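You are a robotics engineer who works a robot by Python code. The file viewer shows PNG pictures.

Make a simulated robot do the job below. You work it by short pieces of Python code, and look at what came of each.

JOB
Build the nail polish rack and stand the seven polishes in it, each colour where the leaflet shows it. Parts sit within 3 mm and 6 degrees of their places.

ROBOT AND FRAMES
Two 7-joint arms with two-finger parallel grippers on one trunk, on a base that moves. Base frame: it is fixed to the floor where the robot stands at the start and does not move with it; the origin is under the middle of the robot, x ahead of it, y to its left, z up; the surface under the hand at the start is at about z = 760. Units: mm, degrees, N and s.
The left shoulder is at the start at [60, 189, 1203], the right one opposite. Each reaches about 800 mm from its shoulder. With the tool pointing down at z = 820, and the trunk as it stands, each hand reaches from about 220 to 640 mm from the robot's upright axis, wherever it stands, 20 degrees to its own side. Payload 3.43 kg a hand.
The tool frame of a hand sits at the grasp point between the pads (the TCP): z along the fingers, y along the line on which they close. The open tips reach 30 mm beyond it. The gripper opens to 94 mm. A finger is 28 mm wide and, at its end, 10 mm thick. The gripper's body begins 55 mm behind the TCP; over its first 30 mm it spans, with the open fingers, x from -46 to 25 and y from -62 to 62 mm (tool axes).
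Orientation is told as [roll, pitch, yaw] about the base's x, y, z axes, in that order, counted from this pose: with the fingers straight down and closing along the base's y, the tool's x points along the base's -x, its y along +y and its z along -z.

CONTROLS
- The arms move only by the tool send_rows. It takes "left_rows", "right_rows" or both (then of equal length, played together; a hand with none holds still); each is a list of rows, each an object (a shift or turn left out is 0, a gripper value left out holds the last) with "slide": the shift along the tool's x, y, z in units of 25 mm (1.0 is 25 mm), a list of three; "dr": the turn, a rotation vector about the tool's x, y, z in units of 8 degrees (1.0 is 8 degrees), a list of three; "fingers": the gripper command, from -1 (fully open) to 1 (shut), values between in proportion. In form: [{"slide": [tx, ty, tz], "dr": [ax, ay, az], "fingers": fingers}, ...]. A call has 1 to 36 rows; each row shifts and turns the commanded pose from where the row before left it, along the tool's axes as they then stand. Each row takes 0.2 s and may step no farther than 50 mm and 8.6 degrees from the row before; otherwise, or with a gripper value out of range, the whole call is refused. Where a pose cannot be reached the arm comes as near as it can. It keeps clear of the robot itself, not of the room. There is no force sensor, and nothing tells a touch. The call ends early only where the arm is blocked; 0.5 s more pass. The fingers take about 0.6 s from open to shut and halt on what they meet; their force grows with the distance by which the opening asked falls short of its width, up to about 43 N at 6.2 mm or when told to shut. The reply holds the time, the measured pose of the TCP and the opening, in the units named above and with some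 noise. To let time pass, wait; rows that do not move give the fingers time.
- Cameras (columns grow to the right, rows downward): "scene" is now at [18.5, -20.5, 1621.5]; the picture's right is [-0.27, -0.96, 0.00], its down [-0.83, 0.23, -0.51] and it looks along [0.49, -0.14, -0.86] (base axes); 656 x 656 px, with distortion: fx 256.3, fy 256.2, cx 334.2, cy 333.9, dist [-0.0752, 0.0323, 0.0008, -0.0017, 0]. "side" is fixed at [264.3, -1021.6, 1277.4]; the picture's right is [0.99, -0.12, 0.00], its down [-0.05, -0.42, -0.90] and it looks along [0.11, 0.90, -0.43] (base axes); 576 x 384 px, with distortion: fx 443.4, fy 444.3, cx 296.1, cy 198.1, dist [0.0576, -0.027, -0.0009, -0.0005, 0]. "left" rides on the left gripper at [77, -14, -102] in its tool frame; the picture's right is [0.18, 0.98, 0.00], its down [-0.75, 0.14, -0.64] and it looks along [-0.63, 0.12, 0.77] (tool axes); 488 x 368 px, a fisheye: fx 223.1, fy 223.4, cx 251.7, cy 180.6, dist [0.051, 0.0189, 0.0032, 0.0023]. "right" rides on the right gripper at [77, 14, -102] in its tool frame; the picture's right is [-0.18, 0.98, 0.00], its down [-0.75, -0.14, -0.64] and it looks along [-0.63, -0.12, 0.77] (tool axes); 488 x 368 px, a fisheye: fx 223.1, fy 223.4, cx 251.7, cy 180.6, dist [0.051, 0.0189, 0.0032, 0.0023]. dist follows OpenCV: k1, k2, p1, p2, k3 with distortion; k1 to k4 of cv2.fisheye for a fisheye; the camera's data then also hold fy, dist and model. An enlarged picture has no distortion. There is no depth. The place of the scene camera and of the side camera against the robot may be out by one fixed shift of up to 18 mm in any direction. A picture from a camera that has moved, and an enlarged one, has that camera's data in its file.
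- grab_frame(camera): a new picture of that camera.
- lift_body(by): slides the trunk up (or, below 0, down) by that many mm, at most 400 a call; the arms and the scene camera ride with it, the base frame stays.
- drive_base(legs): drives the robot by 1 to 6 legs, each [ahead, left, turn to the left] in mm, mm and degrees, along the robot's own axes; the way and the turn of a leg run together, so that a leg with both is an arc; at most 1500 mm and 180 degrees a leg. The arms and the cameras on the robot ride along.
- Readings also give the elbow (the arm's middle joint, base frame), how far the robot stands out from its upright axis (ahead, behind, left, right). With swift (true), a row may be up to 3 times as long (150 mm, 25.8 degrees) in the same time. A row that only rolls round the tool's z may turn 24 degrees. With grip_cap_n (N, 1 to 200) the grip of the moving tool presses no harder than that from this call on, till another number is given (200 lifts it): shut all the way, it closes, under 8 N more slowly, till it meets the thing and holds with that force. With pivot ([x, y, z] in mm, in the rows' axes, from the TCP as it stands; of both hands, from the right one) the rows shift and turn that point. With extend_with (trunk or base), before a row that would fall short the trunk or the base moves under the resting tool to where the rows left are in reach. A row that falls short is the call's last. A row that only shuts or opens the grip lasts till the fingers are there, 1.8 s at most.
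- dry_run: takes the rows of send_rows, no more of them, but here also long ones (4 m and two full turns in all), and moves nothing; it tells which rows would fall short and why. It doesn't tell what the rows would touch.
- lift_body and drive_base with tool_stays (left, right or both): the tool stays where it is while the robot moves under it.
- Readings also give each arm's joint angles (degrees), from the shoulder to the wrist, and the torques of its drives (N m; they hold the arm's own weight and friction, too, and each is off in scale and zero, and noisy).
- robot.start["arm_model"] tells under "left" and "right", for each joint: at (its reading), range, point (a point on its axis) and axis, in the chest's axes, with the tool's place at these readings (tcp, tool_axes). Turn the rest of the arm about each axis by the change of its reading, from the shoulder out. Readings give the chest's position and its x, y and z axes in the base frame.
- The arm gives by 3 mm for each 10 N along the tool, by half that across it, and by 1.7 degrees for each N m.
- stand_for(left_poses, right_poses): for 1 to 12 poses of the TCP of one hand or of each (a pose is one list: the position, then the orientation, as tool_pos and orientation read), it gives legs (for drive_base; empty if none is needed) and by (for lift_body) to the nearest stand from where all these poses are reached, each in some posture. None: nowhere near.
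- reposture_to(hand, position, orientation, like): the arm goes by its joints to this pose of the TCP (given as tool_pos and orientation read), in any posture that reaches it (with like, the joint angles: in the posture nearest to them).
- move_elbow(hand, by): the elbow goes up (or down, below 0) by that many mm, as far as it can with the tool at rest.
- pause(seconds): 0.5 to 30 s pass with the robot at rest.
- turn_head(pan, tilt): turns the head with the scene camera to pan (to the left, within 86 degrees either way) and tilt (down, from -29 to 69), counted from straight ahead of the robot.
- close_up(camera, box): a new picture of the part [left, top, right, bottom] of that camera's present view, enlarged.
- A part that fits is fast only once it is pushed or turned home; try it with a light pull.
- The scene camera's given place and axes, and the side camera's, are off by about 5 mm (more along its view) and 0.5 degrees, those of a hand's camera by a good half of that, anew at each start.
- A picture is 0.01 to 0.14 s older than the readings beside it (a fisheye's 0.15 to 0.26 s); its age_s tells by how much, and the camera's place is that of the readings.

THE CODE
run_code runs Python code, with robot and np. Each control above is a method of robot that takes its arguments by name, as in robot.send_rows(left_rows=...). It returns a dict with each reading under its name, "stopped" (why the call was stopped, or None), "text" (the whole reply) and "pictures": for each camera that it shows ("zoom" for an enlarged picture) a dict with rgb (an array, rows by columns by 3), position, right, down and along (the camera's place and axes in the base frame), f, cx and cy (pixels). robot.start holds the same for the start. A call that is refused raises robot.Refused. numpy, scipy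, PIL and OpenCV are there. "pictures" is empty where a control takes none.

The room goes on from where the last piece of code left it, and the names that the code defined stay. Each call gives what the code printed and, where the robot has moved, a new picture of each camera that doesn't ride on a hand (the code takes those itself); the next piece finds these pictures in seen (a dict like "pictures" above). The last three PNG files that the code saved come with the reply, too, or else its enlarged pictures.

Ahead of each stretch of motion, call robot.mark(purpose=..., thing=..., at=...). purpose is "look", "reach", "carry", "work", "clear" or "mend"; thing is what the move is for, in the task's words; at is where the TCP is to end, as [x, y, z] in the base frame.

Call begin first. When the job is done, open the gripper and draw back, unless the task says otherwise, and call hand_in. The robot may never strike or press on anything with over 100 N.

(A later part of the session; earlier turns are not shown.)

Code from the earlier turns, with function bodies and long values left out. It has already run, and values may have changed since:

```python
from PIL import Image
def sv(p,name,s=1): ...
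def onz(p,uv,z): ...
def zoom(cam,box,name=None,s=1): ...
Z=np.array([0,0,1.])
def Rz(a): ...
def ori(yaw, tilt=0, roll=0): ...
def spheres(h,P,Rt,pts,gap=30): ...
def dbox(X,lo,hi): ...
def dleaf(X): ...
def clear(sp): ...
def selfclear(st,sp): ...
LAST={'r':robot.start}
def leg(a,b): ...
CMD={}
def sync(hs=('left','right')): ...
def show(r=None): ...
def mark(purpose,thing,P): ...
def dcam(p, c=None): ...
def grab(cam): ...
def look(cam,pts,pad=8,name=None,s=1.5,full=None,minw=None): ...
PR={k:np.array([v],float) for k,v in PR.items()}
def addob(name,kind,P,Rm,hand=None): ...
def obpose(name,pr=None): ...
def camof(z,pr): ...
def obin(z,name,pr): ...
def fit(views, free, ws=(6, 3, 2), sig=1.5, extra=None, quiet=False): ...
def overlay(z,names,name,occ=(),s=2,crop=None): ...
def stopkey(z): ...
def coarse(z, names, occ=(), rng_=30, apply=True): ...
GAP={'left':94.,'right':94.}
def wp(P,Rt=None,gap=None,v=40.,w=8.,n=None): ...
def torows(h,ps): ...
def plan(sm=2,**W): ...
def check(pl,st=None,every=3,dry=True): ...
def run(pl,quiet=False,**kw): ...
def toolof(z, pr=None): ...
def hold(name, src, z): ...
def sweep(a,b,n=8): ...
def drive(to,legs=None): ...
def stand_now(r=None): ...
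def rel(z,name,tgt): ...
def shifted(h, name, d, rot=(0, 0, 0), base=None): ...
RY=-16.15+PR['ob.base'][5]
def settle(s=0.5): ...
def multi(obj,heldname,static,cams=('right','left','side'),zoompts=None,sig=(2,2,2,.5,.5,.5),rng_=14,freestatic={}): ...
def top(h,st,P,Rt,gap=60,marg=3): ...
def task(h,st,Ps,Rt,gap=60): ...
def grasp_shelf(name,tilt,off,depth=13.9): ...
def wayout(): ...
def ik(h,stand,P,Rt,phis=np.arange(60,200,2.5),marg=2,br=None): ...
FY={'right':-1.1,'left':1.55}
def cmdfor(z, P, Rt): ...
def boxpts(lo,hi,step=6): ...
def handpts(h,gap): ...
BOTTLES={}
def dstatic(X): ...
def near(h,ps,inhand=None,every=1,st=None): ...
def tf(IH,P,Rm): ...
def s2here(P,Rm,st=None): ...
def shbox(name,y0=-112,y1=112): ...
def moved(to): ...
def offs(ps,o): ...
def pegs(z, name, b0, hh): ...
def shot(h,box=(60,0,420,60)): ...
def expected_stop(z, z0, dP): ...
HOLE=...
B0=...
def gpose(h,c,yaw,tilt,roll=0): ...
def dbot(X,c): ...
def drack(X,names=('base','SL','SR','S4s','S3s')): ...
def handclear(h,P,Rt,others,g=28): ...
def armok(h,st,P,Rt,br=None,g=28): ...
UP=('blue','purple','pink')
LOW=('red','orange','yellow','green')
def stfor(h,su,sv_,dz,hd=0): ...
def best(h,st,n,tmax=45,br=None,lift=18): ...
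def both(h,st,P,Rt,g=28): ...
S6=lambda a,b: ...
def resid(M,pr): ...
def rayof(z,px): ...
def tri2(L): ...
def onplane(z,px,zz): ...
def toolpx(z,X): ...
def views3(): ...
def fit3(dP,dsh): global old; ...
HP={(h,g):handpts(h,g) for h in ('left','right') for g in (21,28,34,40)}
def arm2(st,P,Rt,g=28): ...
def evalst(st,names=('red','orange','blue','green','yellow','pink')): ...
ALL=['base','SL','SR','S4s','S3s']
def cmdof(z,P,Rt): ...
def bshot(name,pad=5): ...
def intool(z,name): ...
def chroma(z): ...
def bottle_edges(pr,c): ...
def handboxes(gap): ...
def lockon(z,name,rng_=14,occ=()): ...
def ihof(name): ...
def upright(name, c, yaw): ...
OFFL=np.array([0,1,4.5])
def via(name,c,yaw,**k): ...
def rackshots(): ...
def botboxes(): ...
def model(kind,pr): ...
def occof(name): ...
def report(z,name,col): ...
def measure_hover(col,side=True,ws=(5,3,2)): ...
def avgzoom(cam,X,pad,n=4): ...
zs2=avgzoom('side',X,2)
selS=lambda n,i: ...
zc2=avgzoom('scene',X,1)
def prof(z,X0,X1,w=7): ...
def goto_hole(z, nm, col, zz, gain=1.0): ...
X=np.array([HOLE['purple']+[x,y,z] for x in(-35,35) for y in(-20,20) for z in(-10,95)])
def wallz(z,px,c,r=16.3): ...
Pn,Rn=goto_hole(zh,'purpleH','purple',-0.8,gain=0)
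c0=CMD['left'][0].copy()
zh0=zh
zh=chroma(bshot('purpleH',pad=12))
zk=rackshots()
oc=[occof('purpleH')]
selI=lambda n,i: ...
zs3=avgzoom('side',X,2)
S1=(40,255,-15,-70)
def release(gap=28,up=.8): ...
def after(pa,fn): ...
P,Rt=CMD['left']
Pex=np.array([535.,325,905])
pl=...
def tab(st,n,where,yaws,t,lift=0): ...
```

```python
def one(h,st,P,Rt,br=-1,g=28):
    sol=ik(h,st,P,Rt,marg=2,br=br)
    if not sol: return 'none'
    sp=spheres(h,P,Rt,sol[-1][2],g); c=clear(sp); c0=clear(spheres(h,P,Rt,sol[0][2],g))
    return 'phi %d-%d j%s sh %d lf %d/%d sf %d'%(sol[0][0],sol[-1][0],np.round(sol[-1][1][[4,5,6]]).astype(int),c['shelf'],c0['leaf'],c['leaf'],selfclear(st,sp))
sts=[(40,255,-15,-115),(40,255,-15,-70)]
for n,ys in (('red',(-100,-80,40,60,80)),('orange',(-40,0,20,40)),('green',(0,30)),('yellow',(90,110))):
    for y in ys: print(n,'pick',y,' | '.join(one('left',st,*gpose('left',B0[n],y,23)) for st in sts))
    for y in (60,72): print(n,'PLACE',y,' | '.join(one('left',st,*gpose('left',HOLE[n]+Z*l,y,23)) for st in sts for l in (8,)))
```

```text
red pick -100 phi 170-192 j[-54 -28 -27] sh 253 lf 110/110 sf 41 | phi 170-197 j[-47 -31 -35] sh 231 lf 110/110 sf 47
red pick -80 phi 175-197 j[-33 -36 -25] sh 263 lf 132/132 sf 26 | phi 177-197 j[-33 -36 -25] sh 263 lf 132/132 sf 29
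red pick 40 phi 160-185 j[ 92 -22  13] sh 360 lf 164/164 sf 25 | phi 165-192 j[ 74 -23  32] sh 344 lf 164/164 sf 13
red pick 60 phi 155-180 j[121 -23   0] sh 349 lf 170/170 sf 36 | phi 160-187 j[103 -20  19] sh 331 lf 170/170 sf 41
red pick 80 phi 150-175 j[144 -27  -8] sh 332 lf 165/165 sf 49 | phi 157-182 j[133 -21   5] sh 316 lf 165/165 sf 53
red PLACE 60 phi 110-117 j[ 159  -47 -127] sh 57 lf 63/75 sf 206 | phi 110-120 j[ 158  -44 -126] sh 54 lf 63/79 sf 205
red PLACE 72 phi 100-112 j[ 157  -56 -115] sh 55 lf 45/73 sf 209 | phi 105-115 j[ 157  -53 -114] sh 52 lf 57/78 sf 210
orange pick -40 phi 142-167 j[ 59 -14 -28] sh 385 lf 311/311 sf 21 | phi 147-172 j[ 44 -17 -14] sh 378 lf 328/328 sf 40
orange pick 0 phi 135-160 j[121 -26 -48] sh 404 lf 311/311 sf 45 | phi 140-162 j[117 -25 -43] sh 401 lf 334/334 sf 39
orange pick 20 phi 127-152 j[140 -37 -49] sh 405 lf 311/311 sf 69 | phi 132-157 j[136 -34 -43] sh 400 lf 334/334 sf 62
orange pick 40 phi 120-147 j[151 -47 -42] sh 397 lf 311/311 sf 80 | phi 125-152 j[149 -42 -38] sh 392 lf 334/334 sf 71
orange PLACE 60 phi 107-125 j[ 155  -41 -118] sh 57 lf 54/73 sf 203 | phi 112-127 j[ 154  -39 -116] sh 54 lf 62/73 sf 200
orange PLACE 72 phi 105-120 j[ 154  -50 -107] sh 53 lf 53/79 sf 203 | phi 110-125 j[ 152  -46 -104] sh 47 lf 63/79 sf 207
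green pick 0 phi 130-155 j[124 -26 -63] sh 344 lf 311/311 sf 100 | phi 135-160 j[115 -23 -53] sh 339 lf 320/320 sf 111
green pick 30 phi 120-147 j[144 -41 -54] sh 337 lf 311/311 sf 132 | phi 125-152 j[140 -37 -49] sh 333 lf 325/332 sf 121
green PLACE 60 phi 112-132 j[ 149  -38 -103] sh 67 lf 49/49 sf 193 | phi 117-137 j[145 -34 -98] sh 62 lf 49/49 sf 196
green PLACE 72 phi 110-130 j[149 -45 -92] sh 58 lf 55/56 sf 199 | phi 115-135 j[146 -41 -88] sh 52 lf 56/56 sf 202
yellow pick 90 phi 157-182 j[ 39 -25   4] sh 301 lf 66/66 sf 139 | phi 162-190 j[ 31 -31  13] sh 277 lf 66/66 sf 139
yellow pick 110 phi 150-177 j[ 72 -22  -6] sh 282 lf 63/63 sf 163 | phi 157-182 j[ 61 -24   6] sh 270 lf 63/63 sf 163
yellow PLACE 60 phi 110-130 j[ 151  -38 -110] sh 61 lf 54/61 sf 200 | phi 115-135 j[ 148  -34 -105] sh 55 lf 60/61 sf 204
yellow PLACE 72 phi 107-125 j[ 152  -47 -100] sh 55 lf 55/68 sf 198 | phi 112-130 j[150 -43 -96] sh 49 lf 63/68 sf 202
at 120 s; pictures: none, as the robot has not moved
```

```python
S1=(40,255,-15,-115)
P,Rt=CMD['left']; Pex=np.array([640.,310,945])
pl=after(release(30,1.2),lambda:plan(left=[wp(P-Rt[:,2]*30+Z*8,n=2),wp((720,520,972),ori(30,36),n=2.2),wp((692,400,966),ori(28,34),gap=40,n=3.5),wp(Pex,ori(12,32),n=3.3)]))
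near('left',offs(pl['left'],-OFFL)); check(pl,every=30)
```

```text
0 [749 590 934] hand purple 1 lf 57 wl 234 | phi 122-147 j [ -6 -94  17 116] sh [58, 43] lf [62, 62] wl 134 self 193
1 [749 590 934] hand purple 1 lf 57 wl 234 | phi 122-147 j [ -6 -94  17 116] sh [58, 43] lf [62, 62] wl 134 self 193
2 [747 589 938] hand purple 3 lf 55 wl 235 | phi 122-147 j [ -7 -94  17 116] sh [55, 43] lf [61, 61] wl 136 self 194
3 [741 586 949] hand purple 4 lf 49 wl 238 | phi 120-145 j [ -7 -86  17 107] sh [47, 44] lf [55, 55] wl 142 self 186
4 [734 575 961] hand purple 9 lf 41 wl 249 | phi 120-145 j [ -9 -84  18 108] sh [40, 40] lf [48, 48] wl 149 self 188
5 [727 553 966] hand purple 22 lf 36 wl 271 | phi 120-145 j [-12 -80  20 108] sh [38, 38] lf [43, 43] wl 156 self 189
6 [721 524 967] hand purple 43 lf 32 wl 301 | phi 120-145 j [-16 -76  23 109] sh [40, 40] lf [39, 39] wl 162 self 189
7 [714 491 966] hand SR 62 lf 27 wl 333 | phi 120-145 j [-21 -73  25 109] sh [43, 43] lf [34, 34] wl 169 self 189
8 [706 457 964] hand SR 65 lf 44 wl 366 | phi 120-145 j [-26 -70  27 110] sh [49, 49] lf [42, 42] wl 176 self 189
9 [697 423 963] hand S3s 75 lf 47 wl 400 | phi 117-142 j [-31 -63  30 106] sh [55, 55] lf [55, 55] wl 184 self 180
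10 [686 392 959] hand S3s 93 lf 39 wl 429 | phi 117-142 j [-35 -61  31 107] sh [65, 65] lf [47, 47] wl 196 self 179
11 [672 364 953] hand S3s 112 lf 41 wl 455 | phi 120-145 j [-39 -64  30 110] sh [81, 81] lf [46, 46] wl 212 self 170
12 [656 336 947] hand S3s 134 lf 53 wl 479 | phi 120-145 j [-42 -63  29 108] sh [98, 98] lf [54, 54] wl 229 self 147
13 [644 316 942] hand S3s 153 lf 64 wl 498 | phi 122-147 j [-45 -67  27 112] sh [111, 111] lf [64, 64] wl 242 self 132
14 [640 309 940] hand S3s 160 lf 69 wl 505 | phi 122-147 j [-46 -67  27 111] sh [115, 115] lf [69, 69] wl 247 self 126
rows 15
0  | l [749 591 939] phi 120-147 j1,5,7 [ -6 -57  77] sh [54, 53, 41] lf 63 wl 134 dk 147 self 142 | arms 254
14  | l [640 310 945] phi 122-147 j1,5,7 [-46 -49  90] sh [113, 113, 113] lf 68 wl 247 dk 153 self 127 | arms 164
every row is in reach
at 120 s; pictures: scene, side
```

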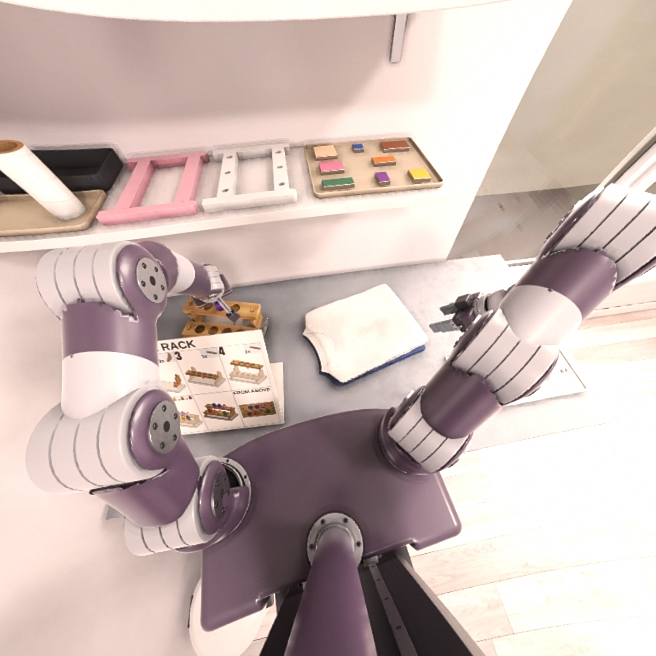

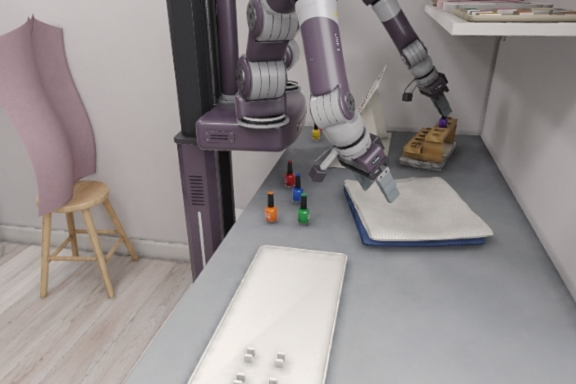

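```python
def release(gap=28):
    P,Rt=CMD['left']; return [(P,Rt,gap)]
P,Rt=CMD['left']
pl=after(release(30),lambda:plan(left=[wp(P-Rt[:,2]*30+Z*9,n=2.7),wp((722,520,972),ori(30,36),n=2.3),wp((694,400,966),ori(28,34),gap=40,n=3.5),wp(Pex,ori(12,32),n=3.3)]))
near('left',offs(pl['left'][:7],-OFFL))
mark('clear','purple polish',Pex)
run(pl); settle()
zs3=avgzoom('side',X,2); zs3['tools']={}; chroma(zs3); expected_stop(zs3,zs2,np.zeros(3))
X2=np.array([HOLE['purple']+[x,y,z] for x in(-35,35) for y in(-75,75) for z in(-10,80)])
zc3=avgzoom('scene',X2,1); zc3['tools']={}; chroma(zc3); PR[stopkey(zc3)][:]=PR[stopkey(zc2)]
print(coarse(zc3,['S3s'],[occof('purple')],rng_=16))
fit([(zc3,['S3s'],[occof('purple')])],{stopkey(zc3):(S6(2,.1),None)},ws=(4,3,2))
fit([(zs3,['S3s','SL','SR'],[occof('purple')])],{stopkey(zs3):(S6(2,.1),None)},ws=(3,2))
selI=lambda n,i: i<4 or 31<=i<55
fit([(zs3,['purple'],['S3s'],selI),(zc3,['purple'],['S3s'],selI)],{'ob.purple':([2,2,2,.2,.2,1e-6],None)},ws=(4,3,2))
report(zs3,'purple','purple'); overlay(zc3,['purple','S3s'],'o1.png',s=1.5); overlay(zs3,['purple','S3s'],'o2.png',s=2)
```

```text
0 [749 590 933] hand purple 1 lf 56 wl 234 | phi 122-147 j [ -6 -94  17 116] sh [59, 44] lf [62, 62] wl 134 self 192
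1 [748 589 936] hand purple 2 lf 55 wl 235 | phi 122-147 j [ -7 -94  17 116] sh [57, 43] lf [61, 61] wl 135 self 193
2 [743 587 945] hand purple 4 lf 51 wl 237 | phi 120-147 j [ -7 -94  17 116] sh [50, 43] lf [58, 58] wl 140 self 195
3 [738 583 957] hand purple 6 lf 45 wl 241 | phi 120-145 j [ -7 -85  17 108] sh [42, 42] lf [51, 51] wl 145 self 188
4 [732 571 964] hand purple 13 lf 40 wl 253 | phi 120-145 j [ -9 -83  18 108] sh [38, 38] lf [46, 46] wl 151 self 190
5 [727 548 967] hand purple 24 lf 37 wl 276 | phi 120-145 j [-13 -80  21 108] sh [37, 37] lf [43, 43] wl 156 self 190
6 [722 520 967] hand purple 45 lf 33 wl 305 | phi 120-145 j [-17 -76  23 109] sh [39, 39] lf [40, 40] wl 161 self 190
t 124.1 stopped None stand [ 194.8  335.3    6.5 -113.4]
  left [639.7 310.3 945.4] gap 39.6 j [-45.5, 22.2, 24.4, 98.1, -62.3, 27.5, 105.9] phi 144.7  err [-0.3  0.3  0.4] rot [-0.33 -0.07 -0.03]
  right [571.6 -50.9 925.5] gap 63.0 j [60.6, 30.6, 10.0, 114.4, -127.0, -45.1, 35.6] phi 155.0  err [ 1.6 -0.9  0.5] rot [-0.24 -0.1   0.11]
["left joints allow a turn about the tool's z of: [280.0, -90.0]"]
((np.float64(13.181886793878189), 16, -1), array([-0.55, -5.09,  0.11]))
med res [('sc', 'S3s', 34, 0.88)]
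med res [('si', 'S3s', 244, 0.36), ('si', 'SL', 81, 0.33), ('si', 'SR', 28, 0.44)]
ob.purple [759.95 599.06 857.42  -0.01  -0.02   0.  ] +- [0.16 0.5  0.33 0.2  0.15 0.  ]
med res [('si', 'purple', 74, 0.25), ('sc', 'purple', 8, 0.13)]
purple foot - hole floor (b,a,z) [-0.41  0.79  1.78] lean [-0.02  0.  ]
at 125 s; pictures: scene, side, o1.png, o2.png
```

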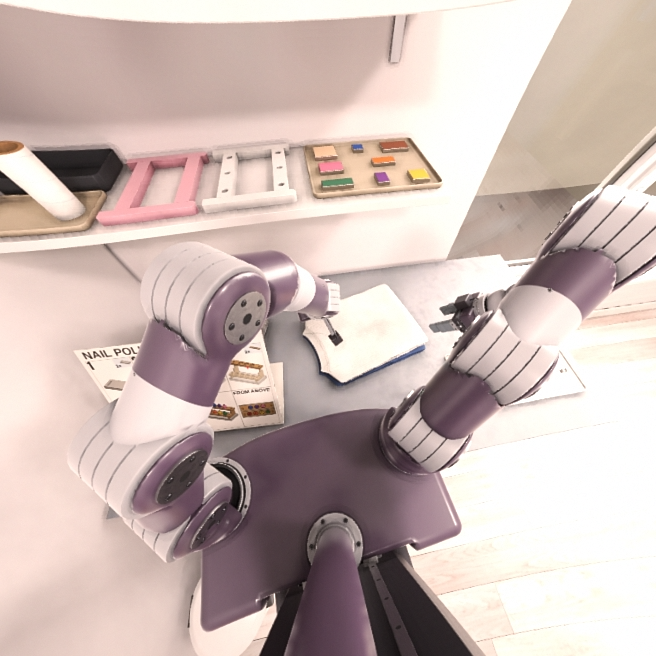

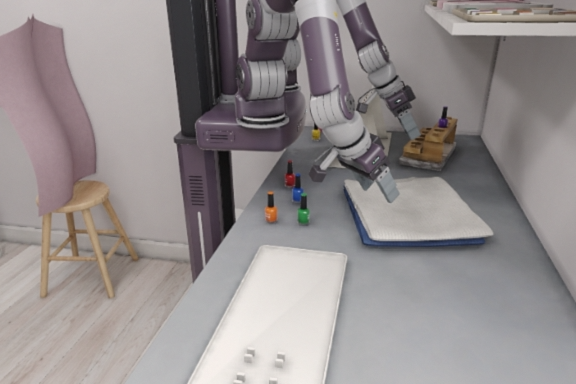

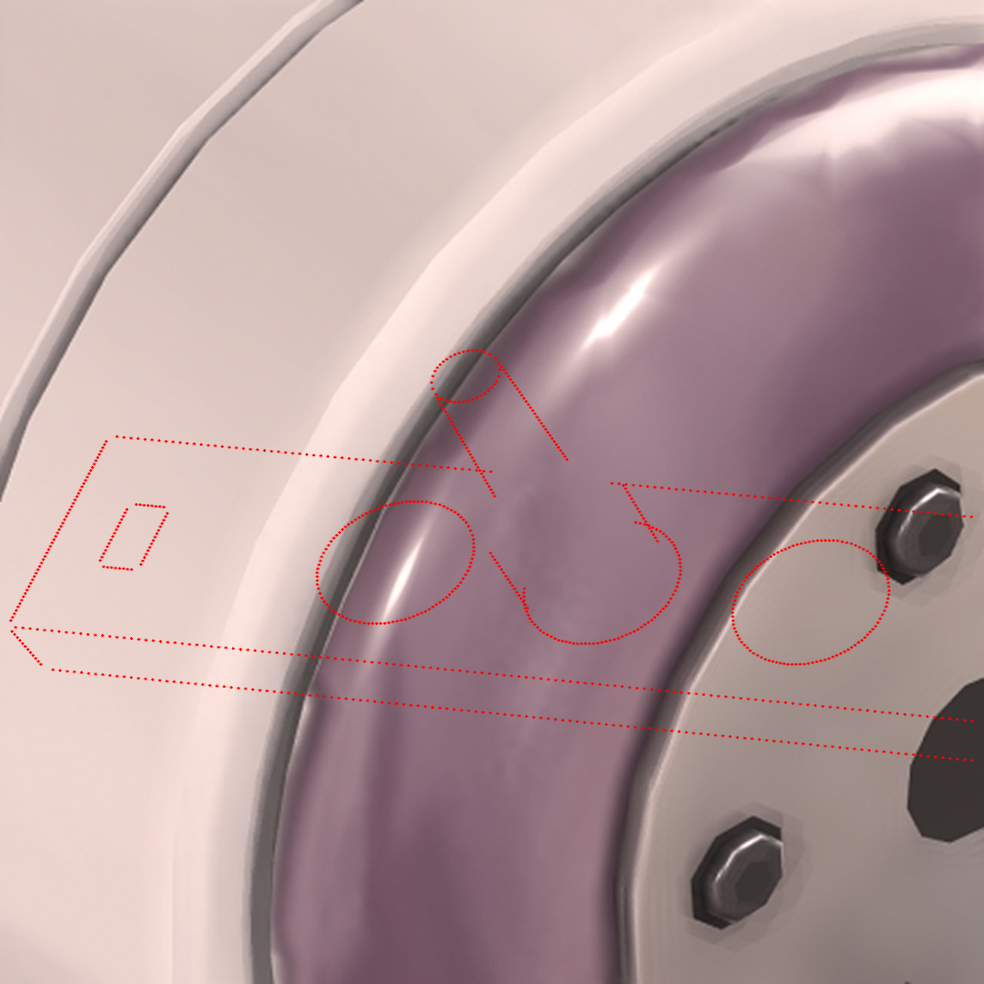

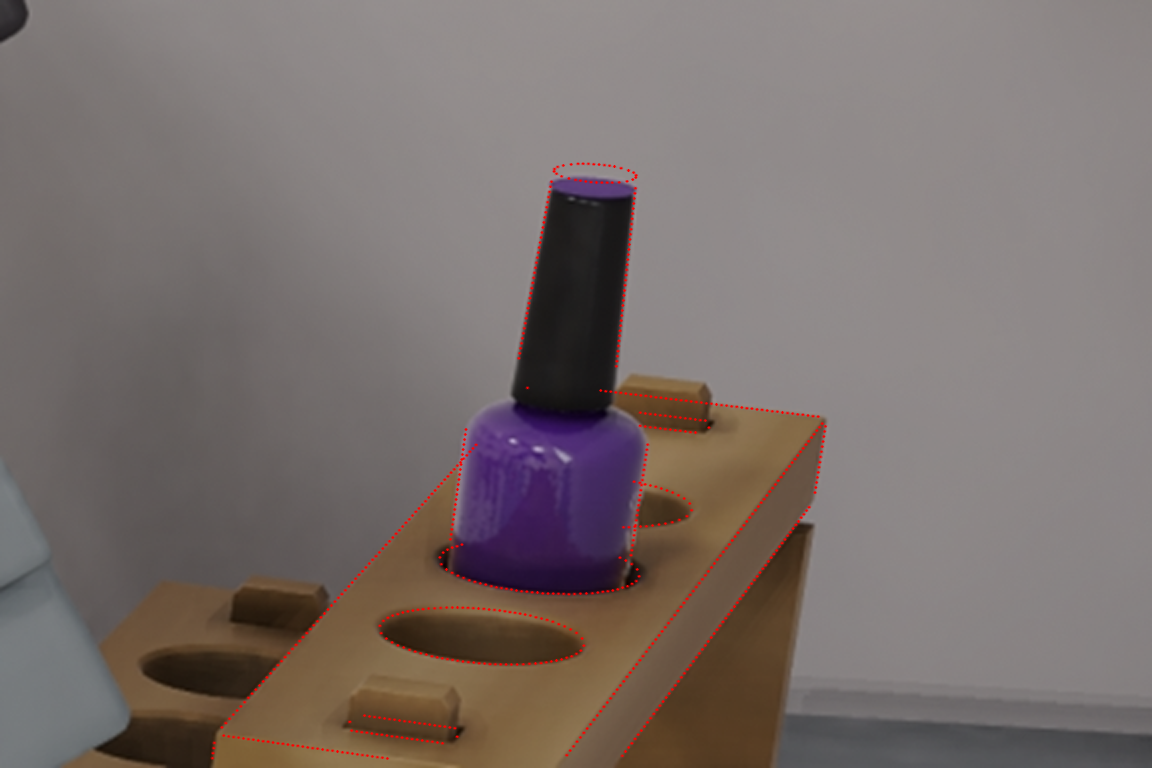

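```python
addob('purple','bot',HOLE['purple']+Rz(RY)@[-.3,.5,-.4],np.eye(3))
fit([(zs3,['purple'],['S3s'],selI)],{'ob.purple':([2,.3,2,1e-6,.5,1e-6],None)},ws=(2,2)); report(zs3,'purple','purple')
BOTTLES['purple']=obpose('purple')[0].copy()
a=stand_now(); print(a,leg(a,S1)); sweep(a,S1); print(moved(S1))
```

```text
ob.purple [759.99 598.75 855.1    0.    -0.1    0.  ] +- [0.19 0.3  0.15 0.   0.19 0.  ]
med res [('si', 'purple', 93, 0.26)]
purple foot - hole floor (b,a,z) [-0.28  0.5  -0.53] lean [-0.09 -0.03]
(np.float64(194.79398770040189), np.float64(335.28659644909794), np.float64(6.468469720938035), np.float64(-113.39999999999986)) [-149.26486986396412, -92.11612808448, -21.468469720938035]
[195 335   6]  l [640 310 945] {'shelf': 113, 'leaf': 67, 'wall': 248, 'desk': 153} r [572 -51 926] {'shelf': 195, 'leaf': 314, 'wall': 298, 'desk': 133} 33
[177 322   4]  l [621 276 945] {'shelf': 131, 'leaf': 95, 'wall': 268, 'desk': 153} r [536 -81 925] {'shelf': 239, 'leaf': 342, 'wall': 334, 'desk': 133} 36
[159 310   1]  l [600 243 945] {'shelf': 151, 'leaf': 124, 'wall': 290, 'desk': 153} r [ 498 -110  926] {'shelf': 276, 'leaf': 369, 'wall': 373, 'desk': 133} 39
[140 298  -2]  l [577 211 945] {'shelf': 172, 'leaf': 151, 'wall': 313, 'desk': 153} r [ 459 -137  926] {'shelf': 316, 'leaf': 397, 'wall': 412, 'desk': 133} 43
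[121 288  -4]  l [554 181 945] {'shelf': 194, 'leaf': 181, 'wall': 338, 'desk': 153} r [ 419 -162  925] {'shelf': 355, 'leaf': 423, 'wall': 453, 'desk': 133} 44
[101 278  -7]  l [528 151 945] {'shelf': 212, 'leaf': 211, 'wall': 352, 'desk': 153} r [ 378 -185  926] {'shelf': 396, 'leaf': 450, 'wall': 495, 'desk': 133} 41
[ 81 270 -10]  l [502 122 945] {'shelf': 231, 'leaf': 241, 'wall': 364, 'desk': 153} r [ 336 -206  925] {'shelf': 437, 'leaf': 476, 'wall': 539, 'desk': 133} 40
[ 61 262 -12]  l [474  95 945] {'shelf': 251, 'leaf': 272, 'wall': 377, 'desk': 153} r [ 293 -225  926] {'shelf': 479, 'leaf': 501, 'wall': 583, 'desk': 133} 41
[ 40 255 -15]  l [445  69 945] {'shelf': 274, 'leaf': 302, 'wall': 388, 'desk': 153} r [ 249 -242  925] {'shelf': 521, 'leaf': 526, 'wall': 628, 'desk': 133} 42
{'left': (array([445.06,  68.53, 945.  ]), array([[-0.84,  0.16,  0.52],
       [ 0.14,  0.99, -0.09],
       [-0.53,  0.  , -0.85]])), 'right': (array([ 248.16, -240.88,  925.  ]), array([[-0.75, -0.4 ,  0.53],
       [-0.33,  0.92,  0.23],
       [-0.57,  0.  , -0.82]]))}
at 125 s; pictures: none, as the robot has not moved
```

```python
f=grab('side'); c=dcam(f)
for px in ((137,260),(110,298),(40,293)): print(onz(c,px,0))
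cs=np.array([(-230,205,0),(-230,-205,0),(215,205,0),(215,-205,0)])@Rz(-15).T+[40,255,0]; print(cs)
zoom('side',(0,100,260,384),'o1.png',1.5);
```

```text
[-620.09  853.95    0.  ]
[-577.21  546.97    0.  ]
[-908.25  518.75    0.  ]
[[-129.11  512.54    0.  ]
 [-235.22  116.51    0.  ]
 [ 300.73  397.37    0.  ]
 [ 194.62    1.34    0.  ]]
at 125 s; pictures: o1.png
```

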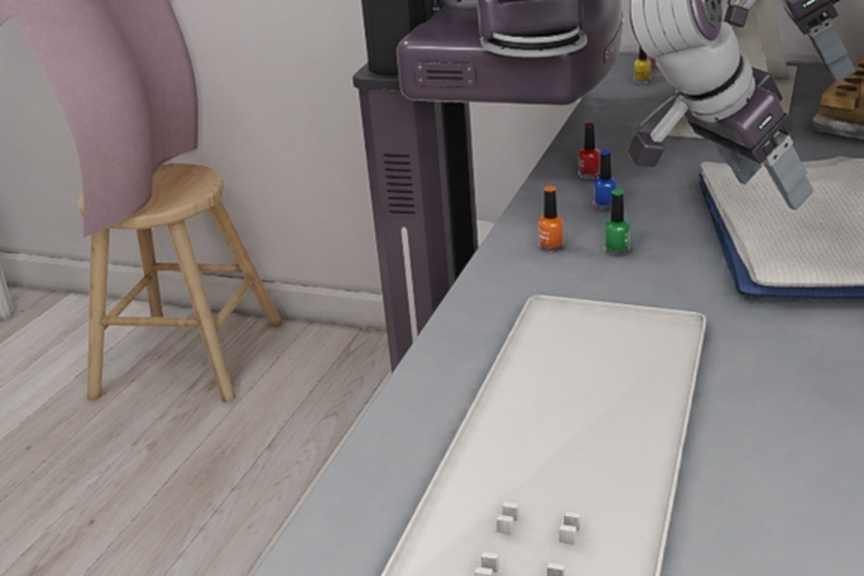

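```python
mark('reach','blue polish',moved(S1)['left'][0])
drive(S1); sync(); show()
f=grab('left'); sv(f,'o1.png',1.6)
```

```text
t 126.6 stopped None stand [  38.4  255.5  -15.  -113.5]
  left [445.2  67.  946.9] gap 39.6 j [-45.5, 22.4, 24.2, 98.0, -61.9, 27.7, 105.4] phi 144.6  err [ 1.8 -1.8  1.9] rot [-0.    0.    0.08]
  right [ 247.5 -241.8  924.6] gap 63.0 j [60.6, 30.6, 10.0, 114.4, -126.9, -45.1, 35.5] phi 155.0  err [ 1.2 -1.3 -0.4] rot [-0.23 -0.1   0.11]
t 126.6 stopped None stand [  38.4  255.5  -15.  -113.5]
  left [445.2  67.  946.9] gap 39.6 j [-45.5, 22.4, 24.2, 98.0, -61.9, 27.7, 105.4] phi 144.6  err [0. 0. 0.] rot [0. 0. 0.]
  right [ 247.5 -241.8  924.6] gap 63.0 j [60.6, 30.6, 10.0, 114.4, -126.9, -45.1, 35.5] phi 155.0  err [0. 0. 0.] rot [0. 0. 0.]
at 127 s; pictures: scene, side, o1.png
```

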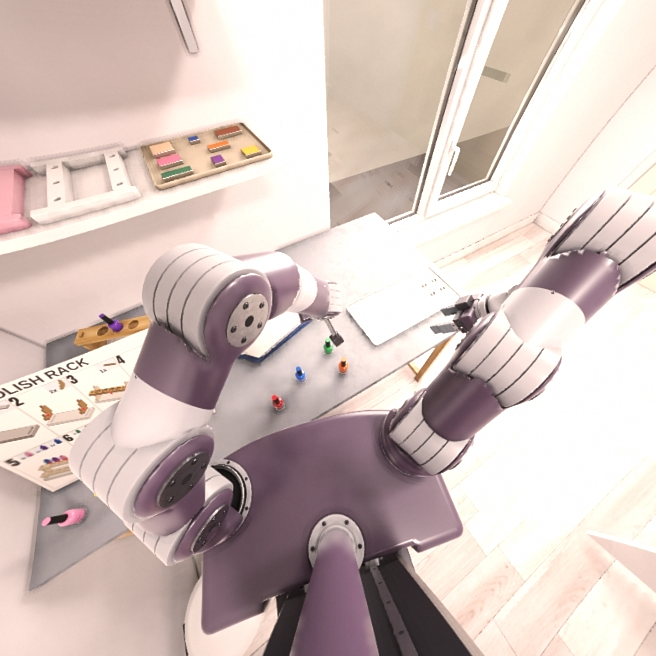

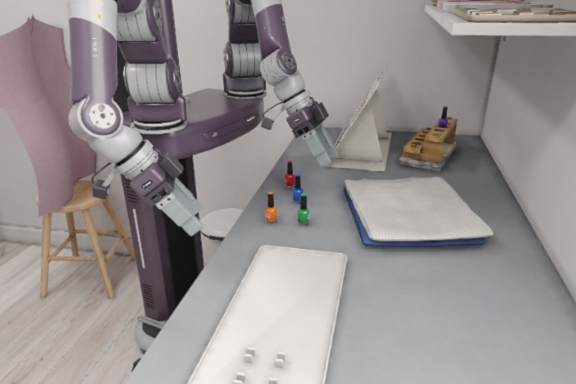

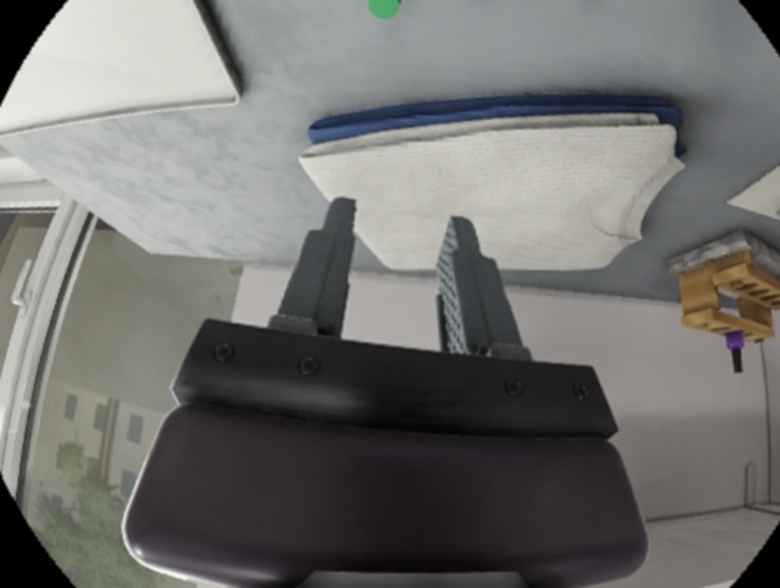

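```python
fs=grab('scene'); fd=grab('side')
def botpts(c,m=22): return np.array([c+[x,y,z] for x in(-m,m) for y in(-m,m) for z in(-5,82)])
for n in ('blue','red','green','orange','pink','yellow'):
    addob(n,'bot',B0[n],np.eye(3))
ZC={};ZS={}
for n in ('blue','red','green','orange','pink'):
    ZC[n]=chroma(look('scene',botpts(B0[n],28),pad=6,full=fs)); ZC[n]['tools']={}
    ZS[n]=chroma(look('side',botpts(B0[n],28),pad=8,full=fd)); ZS[n]['tools']={}
expected_stop(ZS['blue'],zs3,np.zeros(3)); stopkey(ZC['blue'])
ims=[]
for n in ('blue','red','green','orange'):
    b=lockon(ZC[n],n,rng_=30)
    P,d=camof(ZC[n],PR)[0],None; p=PR['ob.'+n][:3]; PR['ob.'+n][:3]=P+(p-P)*(760-P[2])/(p[2]-P[2])
    fit([(ZC[n],[n])],{'ob.'+n:([4,4,.01,1e-6,1e-6,1e-6],None)},ws=(4,2),quiet=True)
    print(n,b[1:],obpose(n)[0],obpose(n)[0]-B0[n],coarse(ZS[n],[n],rng_=25,apply=False)[1])
    overlay(ZC[n],[n],'t.png',s=1); ims.append(np.array(Image.open('t.png').resize((400,400))))
n='pink'; b=lockon(ZC[n],n,rng_=40); P=camof(ZC[n],PR)[0]; p=PR['ob.'+n][:3]; PR['ob.'+n][:3]=P+(p-P)*(760-P[2])/(p[2]-P[2]); fit([(ZC[n],[n])],{'ob.'+n:([4,4,.01,1e-6,1e-6,1e-6],None)},ws=(4,2),quiet=True); print(n,b,obpose(n)[0]-B0[n])
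overlay(ZC[n],[n],'t.png',s=1); ims.append(np.array(Image.open('t.png').resize((400,400)))); ims.append(ims[-1]*0)
Image.fromarray(np.vstack([np.hstack(ims[:3]),np.hstack(ims[3:])])).save('t.png')
```

```text
blue (0, 16) [359.84 170.54 760.  ] [-3.16  1.54 -0.5 ] [ 4.61  0.62 -0.69]
red (-2, 19) [317.77 264.07 760.  ] [-3.23  2.07 -0.5 ] [ 4.38  0.56 -0.71]
green (2, 12) [398.73  52.06 760.  ] [-2.77  1.06 -0.5 ] [ 3.97 -0.02 -1.75]
orange (3, 12) [319.35  44.72 760.  ] [-2.65  0.72 -0.5 ] [ 4.29  0.55 -0.7 ]
pink (np.float64(54.23563202179705), -36, 40) [-6.12 10.62 -0.5 ]
at 127 s; pictures: t.png
```

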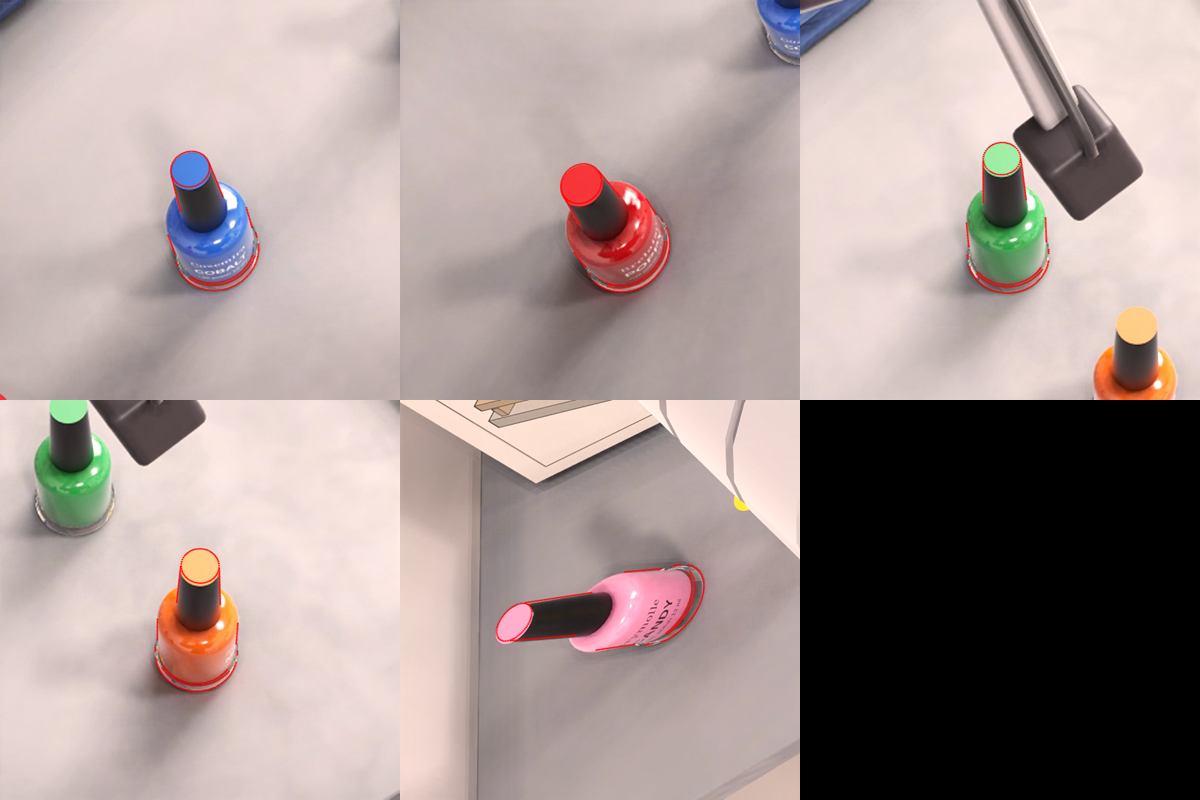

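```python
for n,o in dict(blue=(4,0,0),red=(4,0,0),green=(3.5,0,0),orange=(4,0,0),pink=(4,-2,0)).items():
    B0[n]=obpose(n)[0]+o; addob(n,'bot',B0[n],np.eye(3)); BOTTLES[n]=B0[n].copy()
B0['yellow']=B0['yellow']+[-2,6,-.5]; addob('yellow','bot',B0['yellow'],np.eye(3)); BOTTLES['yellow']=B0['yellow'].copy()
HG,ZG=64.5,19.; FY['left']=1.95
OFFL=np.array([0,1,4.])
def track(ps,inhand=None,every=1,q0=None,st=None,off=None):
    st=st or stand_now(); qp=np.array(LAST['r']['left_joints'],float) if q0 is None else q0; off=OFFL if off is None else off
    for k,(P,Rt,g) in enumerate(ps):
        S=[s for br in (1,-1) for s in ik('left',st,P,Rt,phis=np.arange(80,200,1.),marg=1,br=br)]
        if not S: print(k,'NO IK'); continue
        tp=max(s[0] for s in S); s=min(S,key=lambda s:np.sum((s[1]-qp)[3:]**2)/100+0.5*(tp-s[0])); dq=abs(s[1]-qp).max(); qp=s[1]
        if k%every and k!=len(ps)-1: continue
        g=max(g,15); X=handpts('left',g)@Rt.T+P-off; d=dstatic(X); m=min(d,key=d.get); o='hand %s %d lf %d'%(m,d[m],dleaf(X).min())
        cl=lambda X:dbox(X,(465,-50,700),(860,360,802)).min()
        if inhand:
            Y=(inhand[3]@inhand[1].T+inhand[0])@Rt.T+P-off; d=dstatic(Y); m=min(d,key=d.get); o+=' | bot %s %.0f lf %d cl %d z %d'%(m,d[m],dleaf(Y).min(),cl(Y),Y[:,2].min())
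        sps=[spheres('left',P,Rt,x[2],g) for x in (s,max(S,key=lambda s:s[0]),min(S,key=lambda s:abs(s[0]-(s_phi(S)))))]; cs=[clear(x) for x in sps]
        print(k,np.round(P).astype(int),o,'| phi %d/%d-%d j%s dq %d sh %d lf %d wl %d sf %d'%(s[0],min(x[0] for x in S),tp,np.round(s[1][[0,4,5,6]]).astype(int),dq,min(c['shelf'] for c in cs),min(c['leaf'] for c in cs),min(c['wall'] for c in cs),selfclear(st,sps[0])))
    return qp
s_phi=lambda S:max(x[0] for x in S)-12
def dry(pl):
    rows=torows('left',pl['left']); print(len(rows),'rows:',robot.dry_run(left_rows=rows[:36])['text'])
def pregrasp(n,yaw,tilt):
    P,Rt=gpose('left',B0[n],yaw,tilt); return P-Rt[:,2]*22+Z*22+OFFL,Rt
print([k for k in LAST['r'] if 'joint' in k])
Pp,Rp=pregrasp('blue',-90,39)
pl=plan(left=[wp((425,105,935),ori(-50,30),n=5.2),wp(Pp+[12,-12,18],ori(-80,37),gap=36,n=4),wp(Pp,Rp,n=1.8)])
track(pl['left']); dry(pl)
```

```text
['left_joint angles', 'left_joint torques', 'right_joint angles', 'right_joint torques']
Traceback (most recent call last):
  File "code141", line 28, in <module>
    track(pl['left']); dry(pl)
    ~~~~~^^^^^^^^^^^^
  File "code141", line 7, in track
    st=st or stand_now(); qp=np.array(LAST['r']['left_joints'],float) if q0 is None else q0; off=OFFL if off is None else off
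                                      ~~~~~~~~~^^^^^^^^^^^^^^^
KeyError: 'left_joints'
at 127 s; pictures: none, as the robot has not moved
```

```python
_track=track
def track(ps,inhand=None,every=1,q0=None,**k):
    return _track(ps,inhand,every,np.array(LAST['r']['left_joint angles'],float) if q0 is None else q0,**k)
track(pl['left']); dry(pl)
```

```text
0 [444  69 946] hand green 80 lf 299 | phi 146/121-148 j[-45 -65  26 106] dq 6 sh 272 lf 301 wl 387 sf 127
1 [441  74 945] hand green 76 lf 290 | phi 148/124-150 j[-44 -71  22 107] dq 6 sh 271 lf 292 wl 387 sf 121
2 [437  82 942] hand green 71 lf 278 | phi 149/127-152 j[-42 -77  16 104] dq 7 sh 268 lf 281 wl 387 sf 116
3 [434  89 940] hand green 68 lf 267 | phi 150/132-154 j[-39 -85  11 103] dq 7 sh 266 lf 270 wl 385 sf 113
4 [430  96 938] hand green 66 lf 255 | phi 150/135-156 j[-37 -90   6  99] dq 6 sh 264 lf 259 wl 384 sf 113
5 [424 106 934] hand green 65 lf 241 | phi 150/138-158 j[ -34 -161    0  162] dq 71 sh 265 lf 247 wl 381 sf 112
6 [415 121 928] hand green 69 lf 223 | phi 143/143-163 j[ -30 -136   -8  127] dq 34 sh 272 lf 230 wl 357 sf 100
7 [402 141 919] hand blue 62 lf 202 | phi 149/149-169 j[-26 -90 -12  71] dq 56 sh 284 lf 207 wl 360 sf 100
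8 [389 161 911] hand blue 41 lf 177 | phi 154/154-174 j[-21 -80 -20  50] dq 21 sh 290 lf 180 wl 363 sf 94
9 [378 179 902] hand blue 29 lf 153 | phi 158/158-179 j[-16 -81 -26  39] dq 10 sh 280 lf 156 wl 367 sf 91
10 [369 190 892] hand blue 21 lf 134 | phi 163/160-182 j[-12 -81 -32  28] dq 10 sh 268 lf 137 wl 376 sf 92
11 [364 196 885] hand blue 20 lf 122 | phi 168/160-184 j[-10 -79 -35  19] dq 9 sh 258 lf 126 wl 386 sf 89
12 [362 197 882] hand blue 18 lf 118 | phi 172/160-185 j[ -9 -76 -36  12] dq 7 sh 254 lf 122 wl 387 sf 88
13 rows: every row is in reach
at 127 s; pictures: scene, side
```

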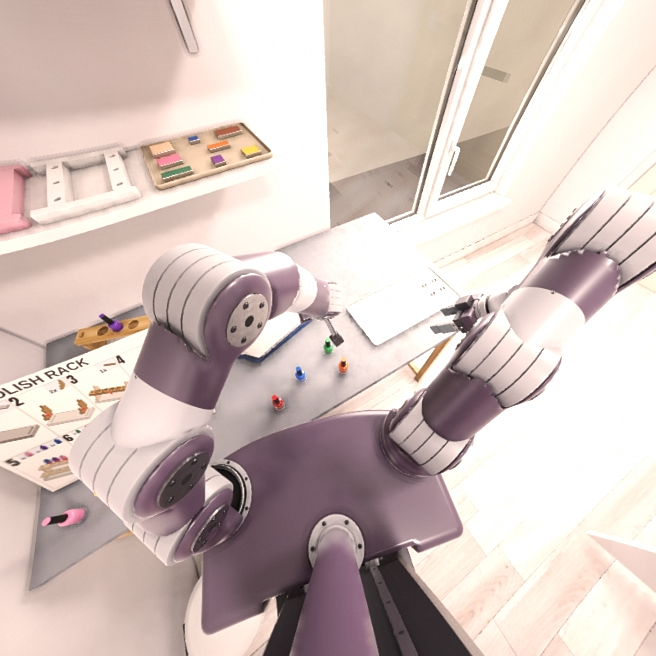

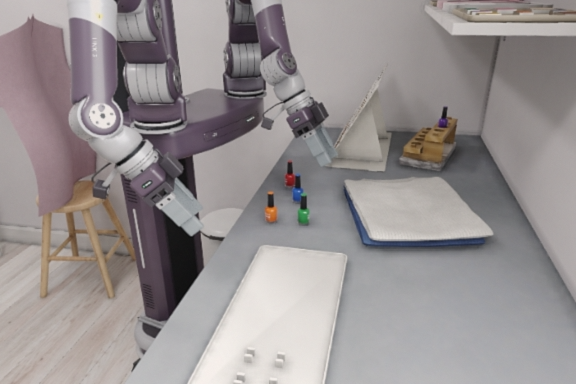

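```python
mark('reach','blue polish',gpose('left',B0['blue'],-90,39)[0]+OFFL)
run(pl); settle()
def measure_pick(n):
    z=chroma(bshot(n,pad=14)); k=stopkey(z); PR[k][:]=0
    addob(n,'bot',B0[n],np.eye(3)); b=lockon(z,n,rng_=45)
    # try several distances along the ray, keep the best lock
    Pc=camof(z,PR)[0]; p0=obpose(n)[0]+Z*38; best=None
    for s in np.arange(.94,1.061,.01):
        addob(n,'bot',Pc+(p0-Pc)*s-Z*38,np.eye(3)); b=lockon(z,n,rng_=5)
        if best is None or b[0]>best[0]: best=(b[0],obpose(n)[0].copy(),s)
    addob(n,'bot',best[1],np.eye(3))
    fit([(z,[n])],{'ob.'+n:([3,3,3,.25,.25,1e-6],None)},ws=(3,2))
    print(n,'scale',round(best[2],2),obpose(n)[0],'vs guess',obpose(n)[0]-B0[n],'tool-cmd',toolof(z)[0]-CMD['left'][0])
    overlay(z,[n],'o1.png',s=1.6); return z
zb=measure_pick('blue')
```

```text
t 129.5 stopped None stand [  40.7  255.2  -15.  -109.8]
  left [361.8 199.1 880.9] gap 36.4 j [-8.8, -8.0, 70.1, 104.0, -84.6, -35.6, 22.8] phi 166.1  err [-0.1  1.7 -1.5] rot [-0.1   0.39 -0.24]
  right [ 247.2 -240.8  926.1] gap 63.0 j [60.7, 29.8, 12.7, 112.7, -126.8, -45.0, 35.3] phi 155.2  err [-0.4  1.   1.5] rot [0. 0. 0.]
["left joints allow a turn about the tool's z of: [200.0, -180.0]"]
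ob.blue [364.89 167.68 759.02  -0.02  -0.03   0.  ] +- [0.12 0.36 0.38 0.23 0.13 0.  ]
med res [('le', 'blue', 162, 0.47)]
blue scale 1.03 [364.89 167.68 759.02] vs guess [ 1.06 -2.85 -0.98] tool-cmd [-1.96  1.31 -1.92]
at 130 s; pictures: scene, side, o1.png
```

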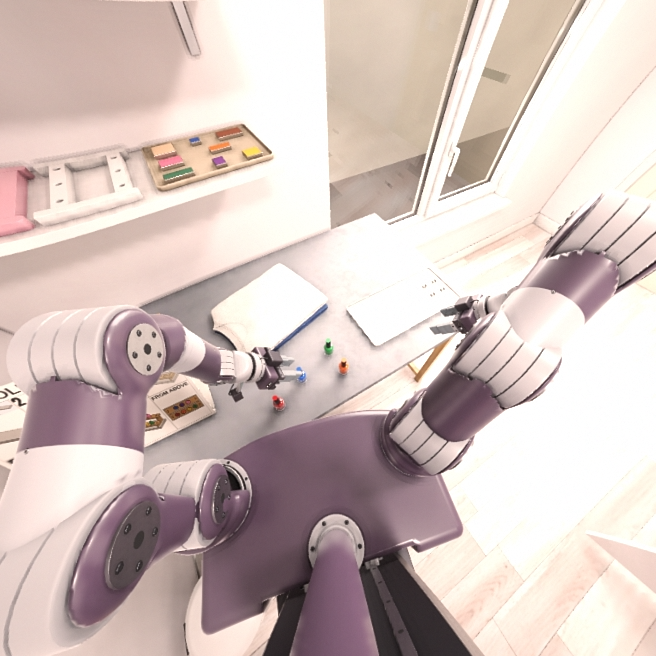

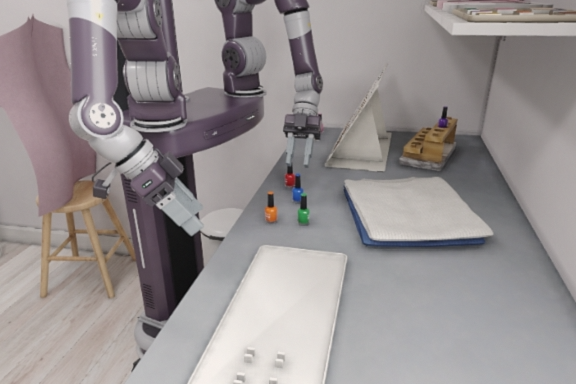

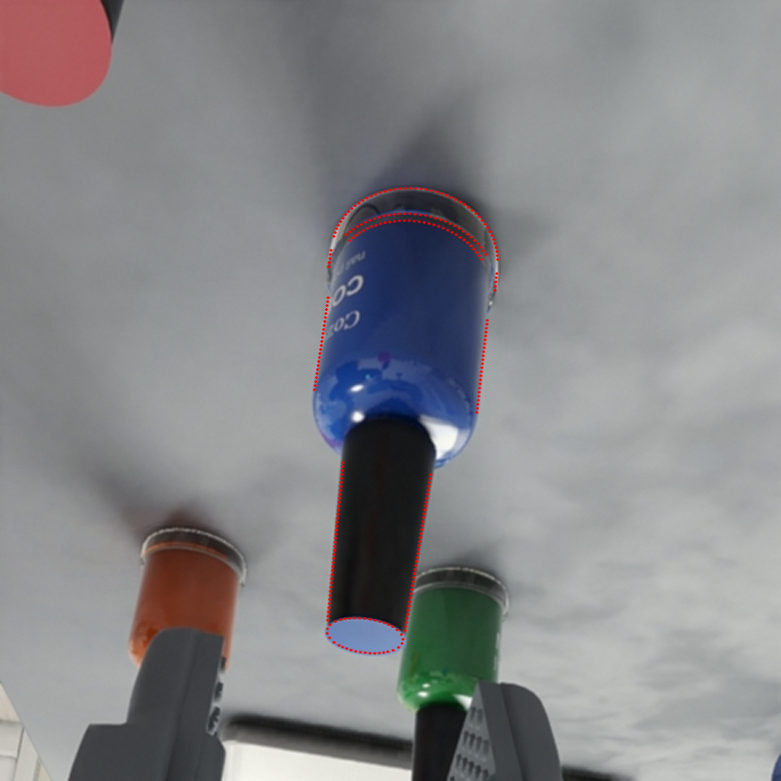

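```python
def do_grasp(n,z,yaw,tilt):
    c=obpose(n)[0]; Pt,Rt=toolof(z)
    R0=CMD['left'][1]; Pg=c+Z*HG-Rt@np.array([0,FY['left'],ZG])+(CMD['left'][0]-Pt); c0=CMD['left'][0].copy()
    pl=plan(sm=1,left=[wp(Pg+Z*9-R0[:,2]*4,R0,gap=32,n=1.8),wp(Pg,gap=28,n=1.2)])
    pl['left']+=[(Pg,R0,24.),(Pg,R0,0.)]
    mark('reach',n+' polish',Pg); run(pl,grip_cap_n=25); settle()
    zg=chroma(bshot(n,pad=8)); expected_stop(zg,z,Pg-c0); hold(n+'H',n,zg); lockon(zg,n+'H',rng_=12)
    fit([(zg,[n+'H'])],{'ob.'+n+'H':([1.5,1.5,1.5,.6,.3,.6],None)},ws=(3,2))
    print('cap in tool',*intool(zg,n+'H')); overlay(zg,[n+'H'],'o1.png',s=1.6); BOTTLES.pop(n,None)
    return zg
zg=do_grasp('blue',zb,-90,39)
```

```text
t 132.6 stopped None stand [  40.2  255.9  -15.  -116.8]
  left [365.4 180.2 839.6] gap 14.6 j [-12.7, -2.3, 76.0, 94.8, -76.9, -35.1, 18.0] phi 168.5  err [ 0.4  1.9 -0.6] rot [-0.1   0.08 -0.08]
  right [ 247.2 -240.8  926. ] gap 63.0 j [60.7, 28.9, 12.4, 112.9, -127.7, -45.6, 36.5] phi 154.2  err [-0.4  1.   1.4] rot [0. 0. 0.]
["left joints allow a turn about the tool's z of: [200.0, -180.0]"]
blueH in hand [40.56  2.38 69.13] [30.83 30.14 86.21]
ob.blueH [39.93  2.15 70.27  0.46 -0.04 -0.37] +- [0.12 0.1  0.56 0.39 0.29 0.47]
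med res [('le', 'blueH', 145, 0.26)]
cap in tool [-0.58  2.35 20.09] [-0.63  0.   -0.78]
at 133 s; pictures: scene, side, o1.png
```

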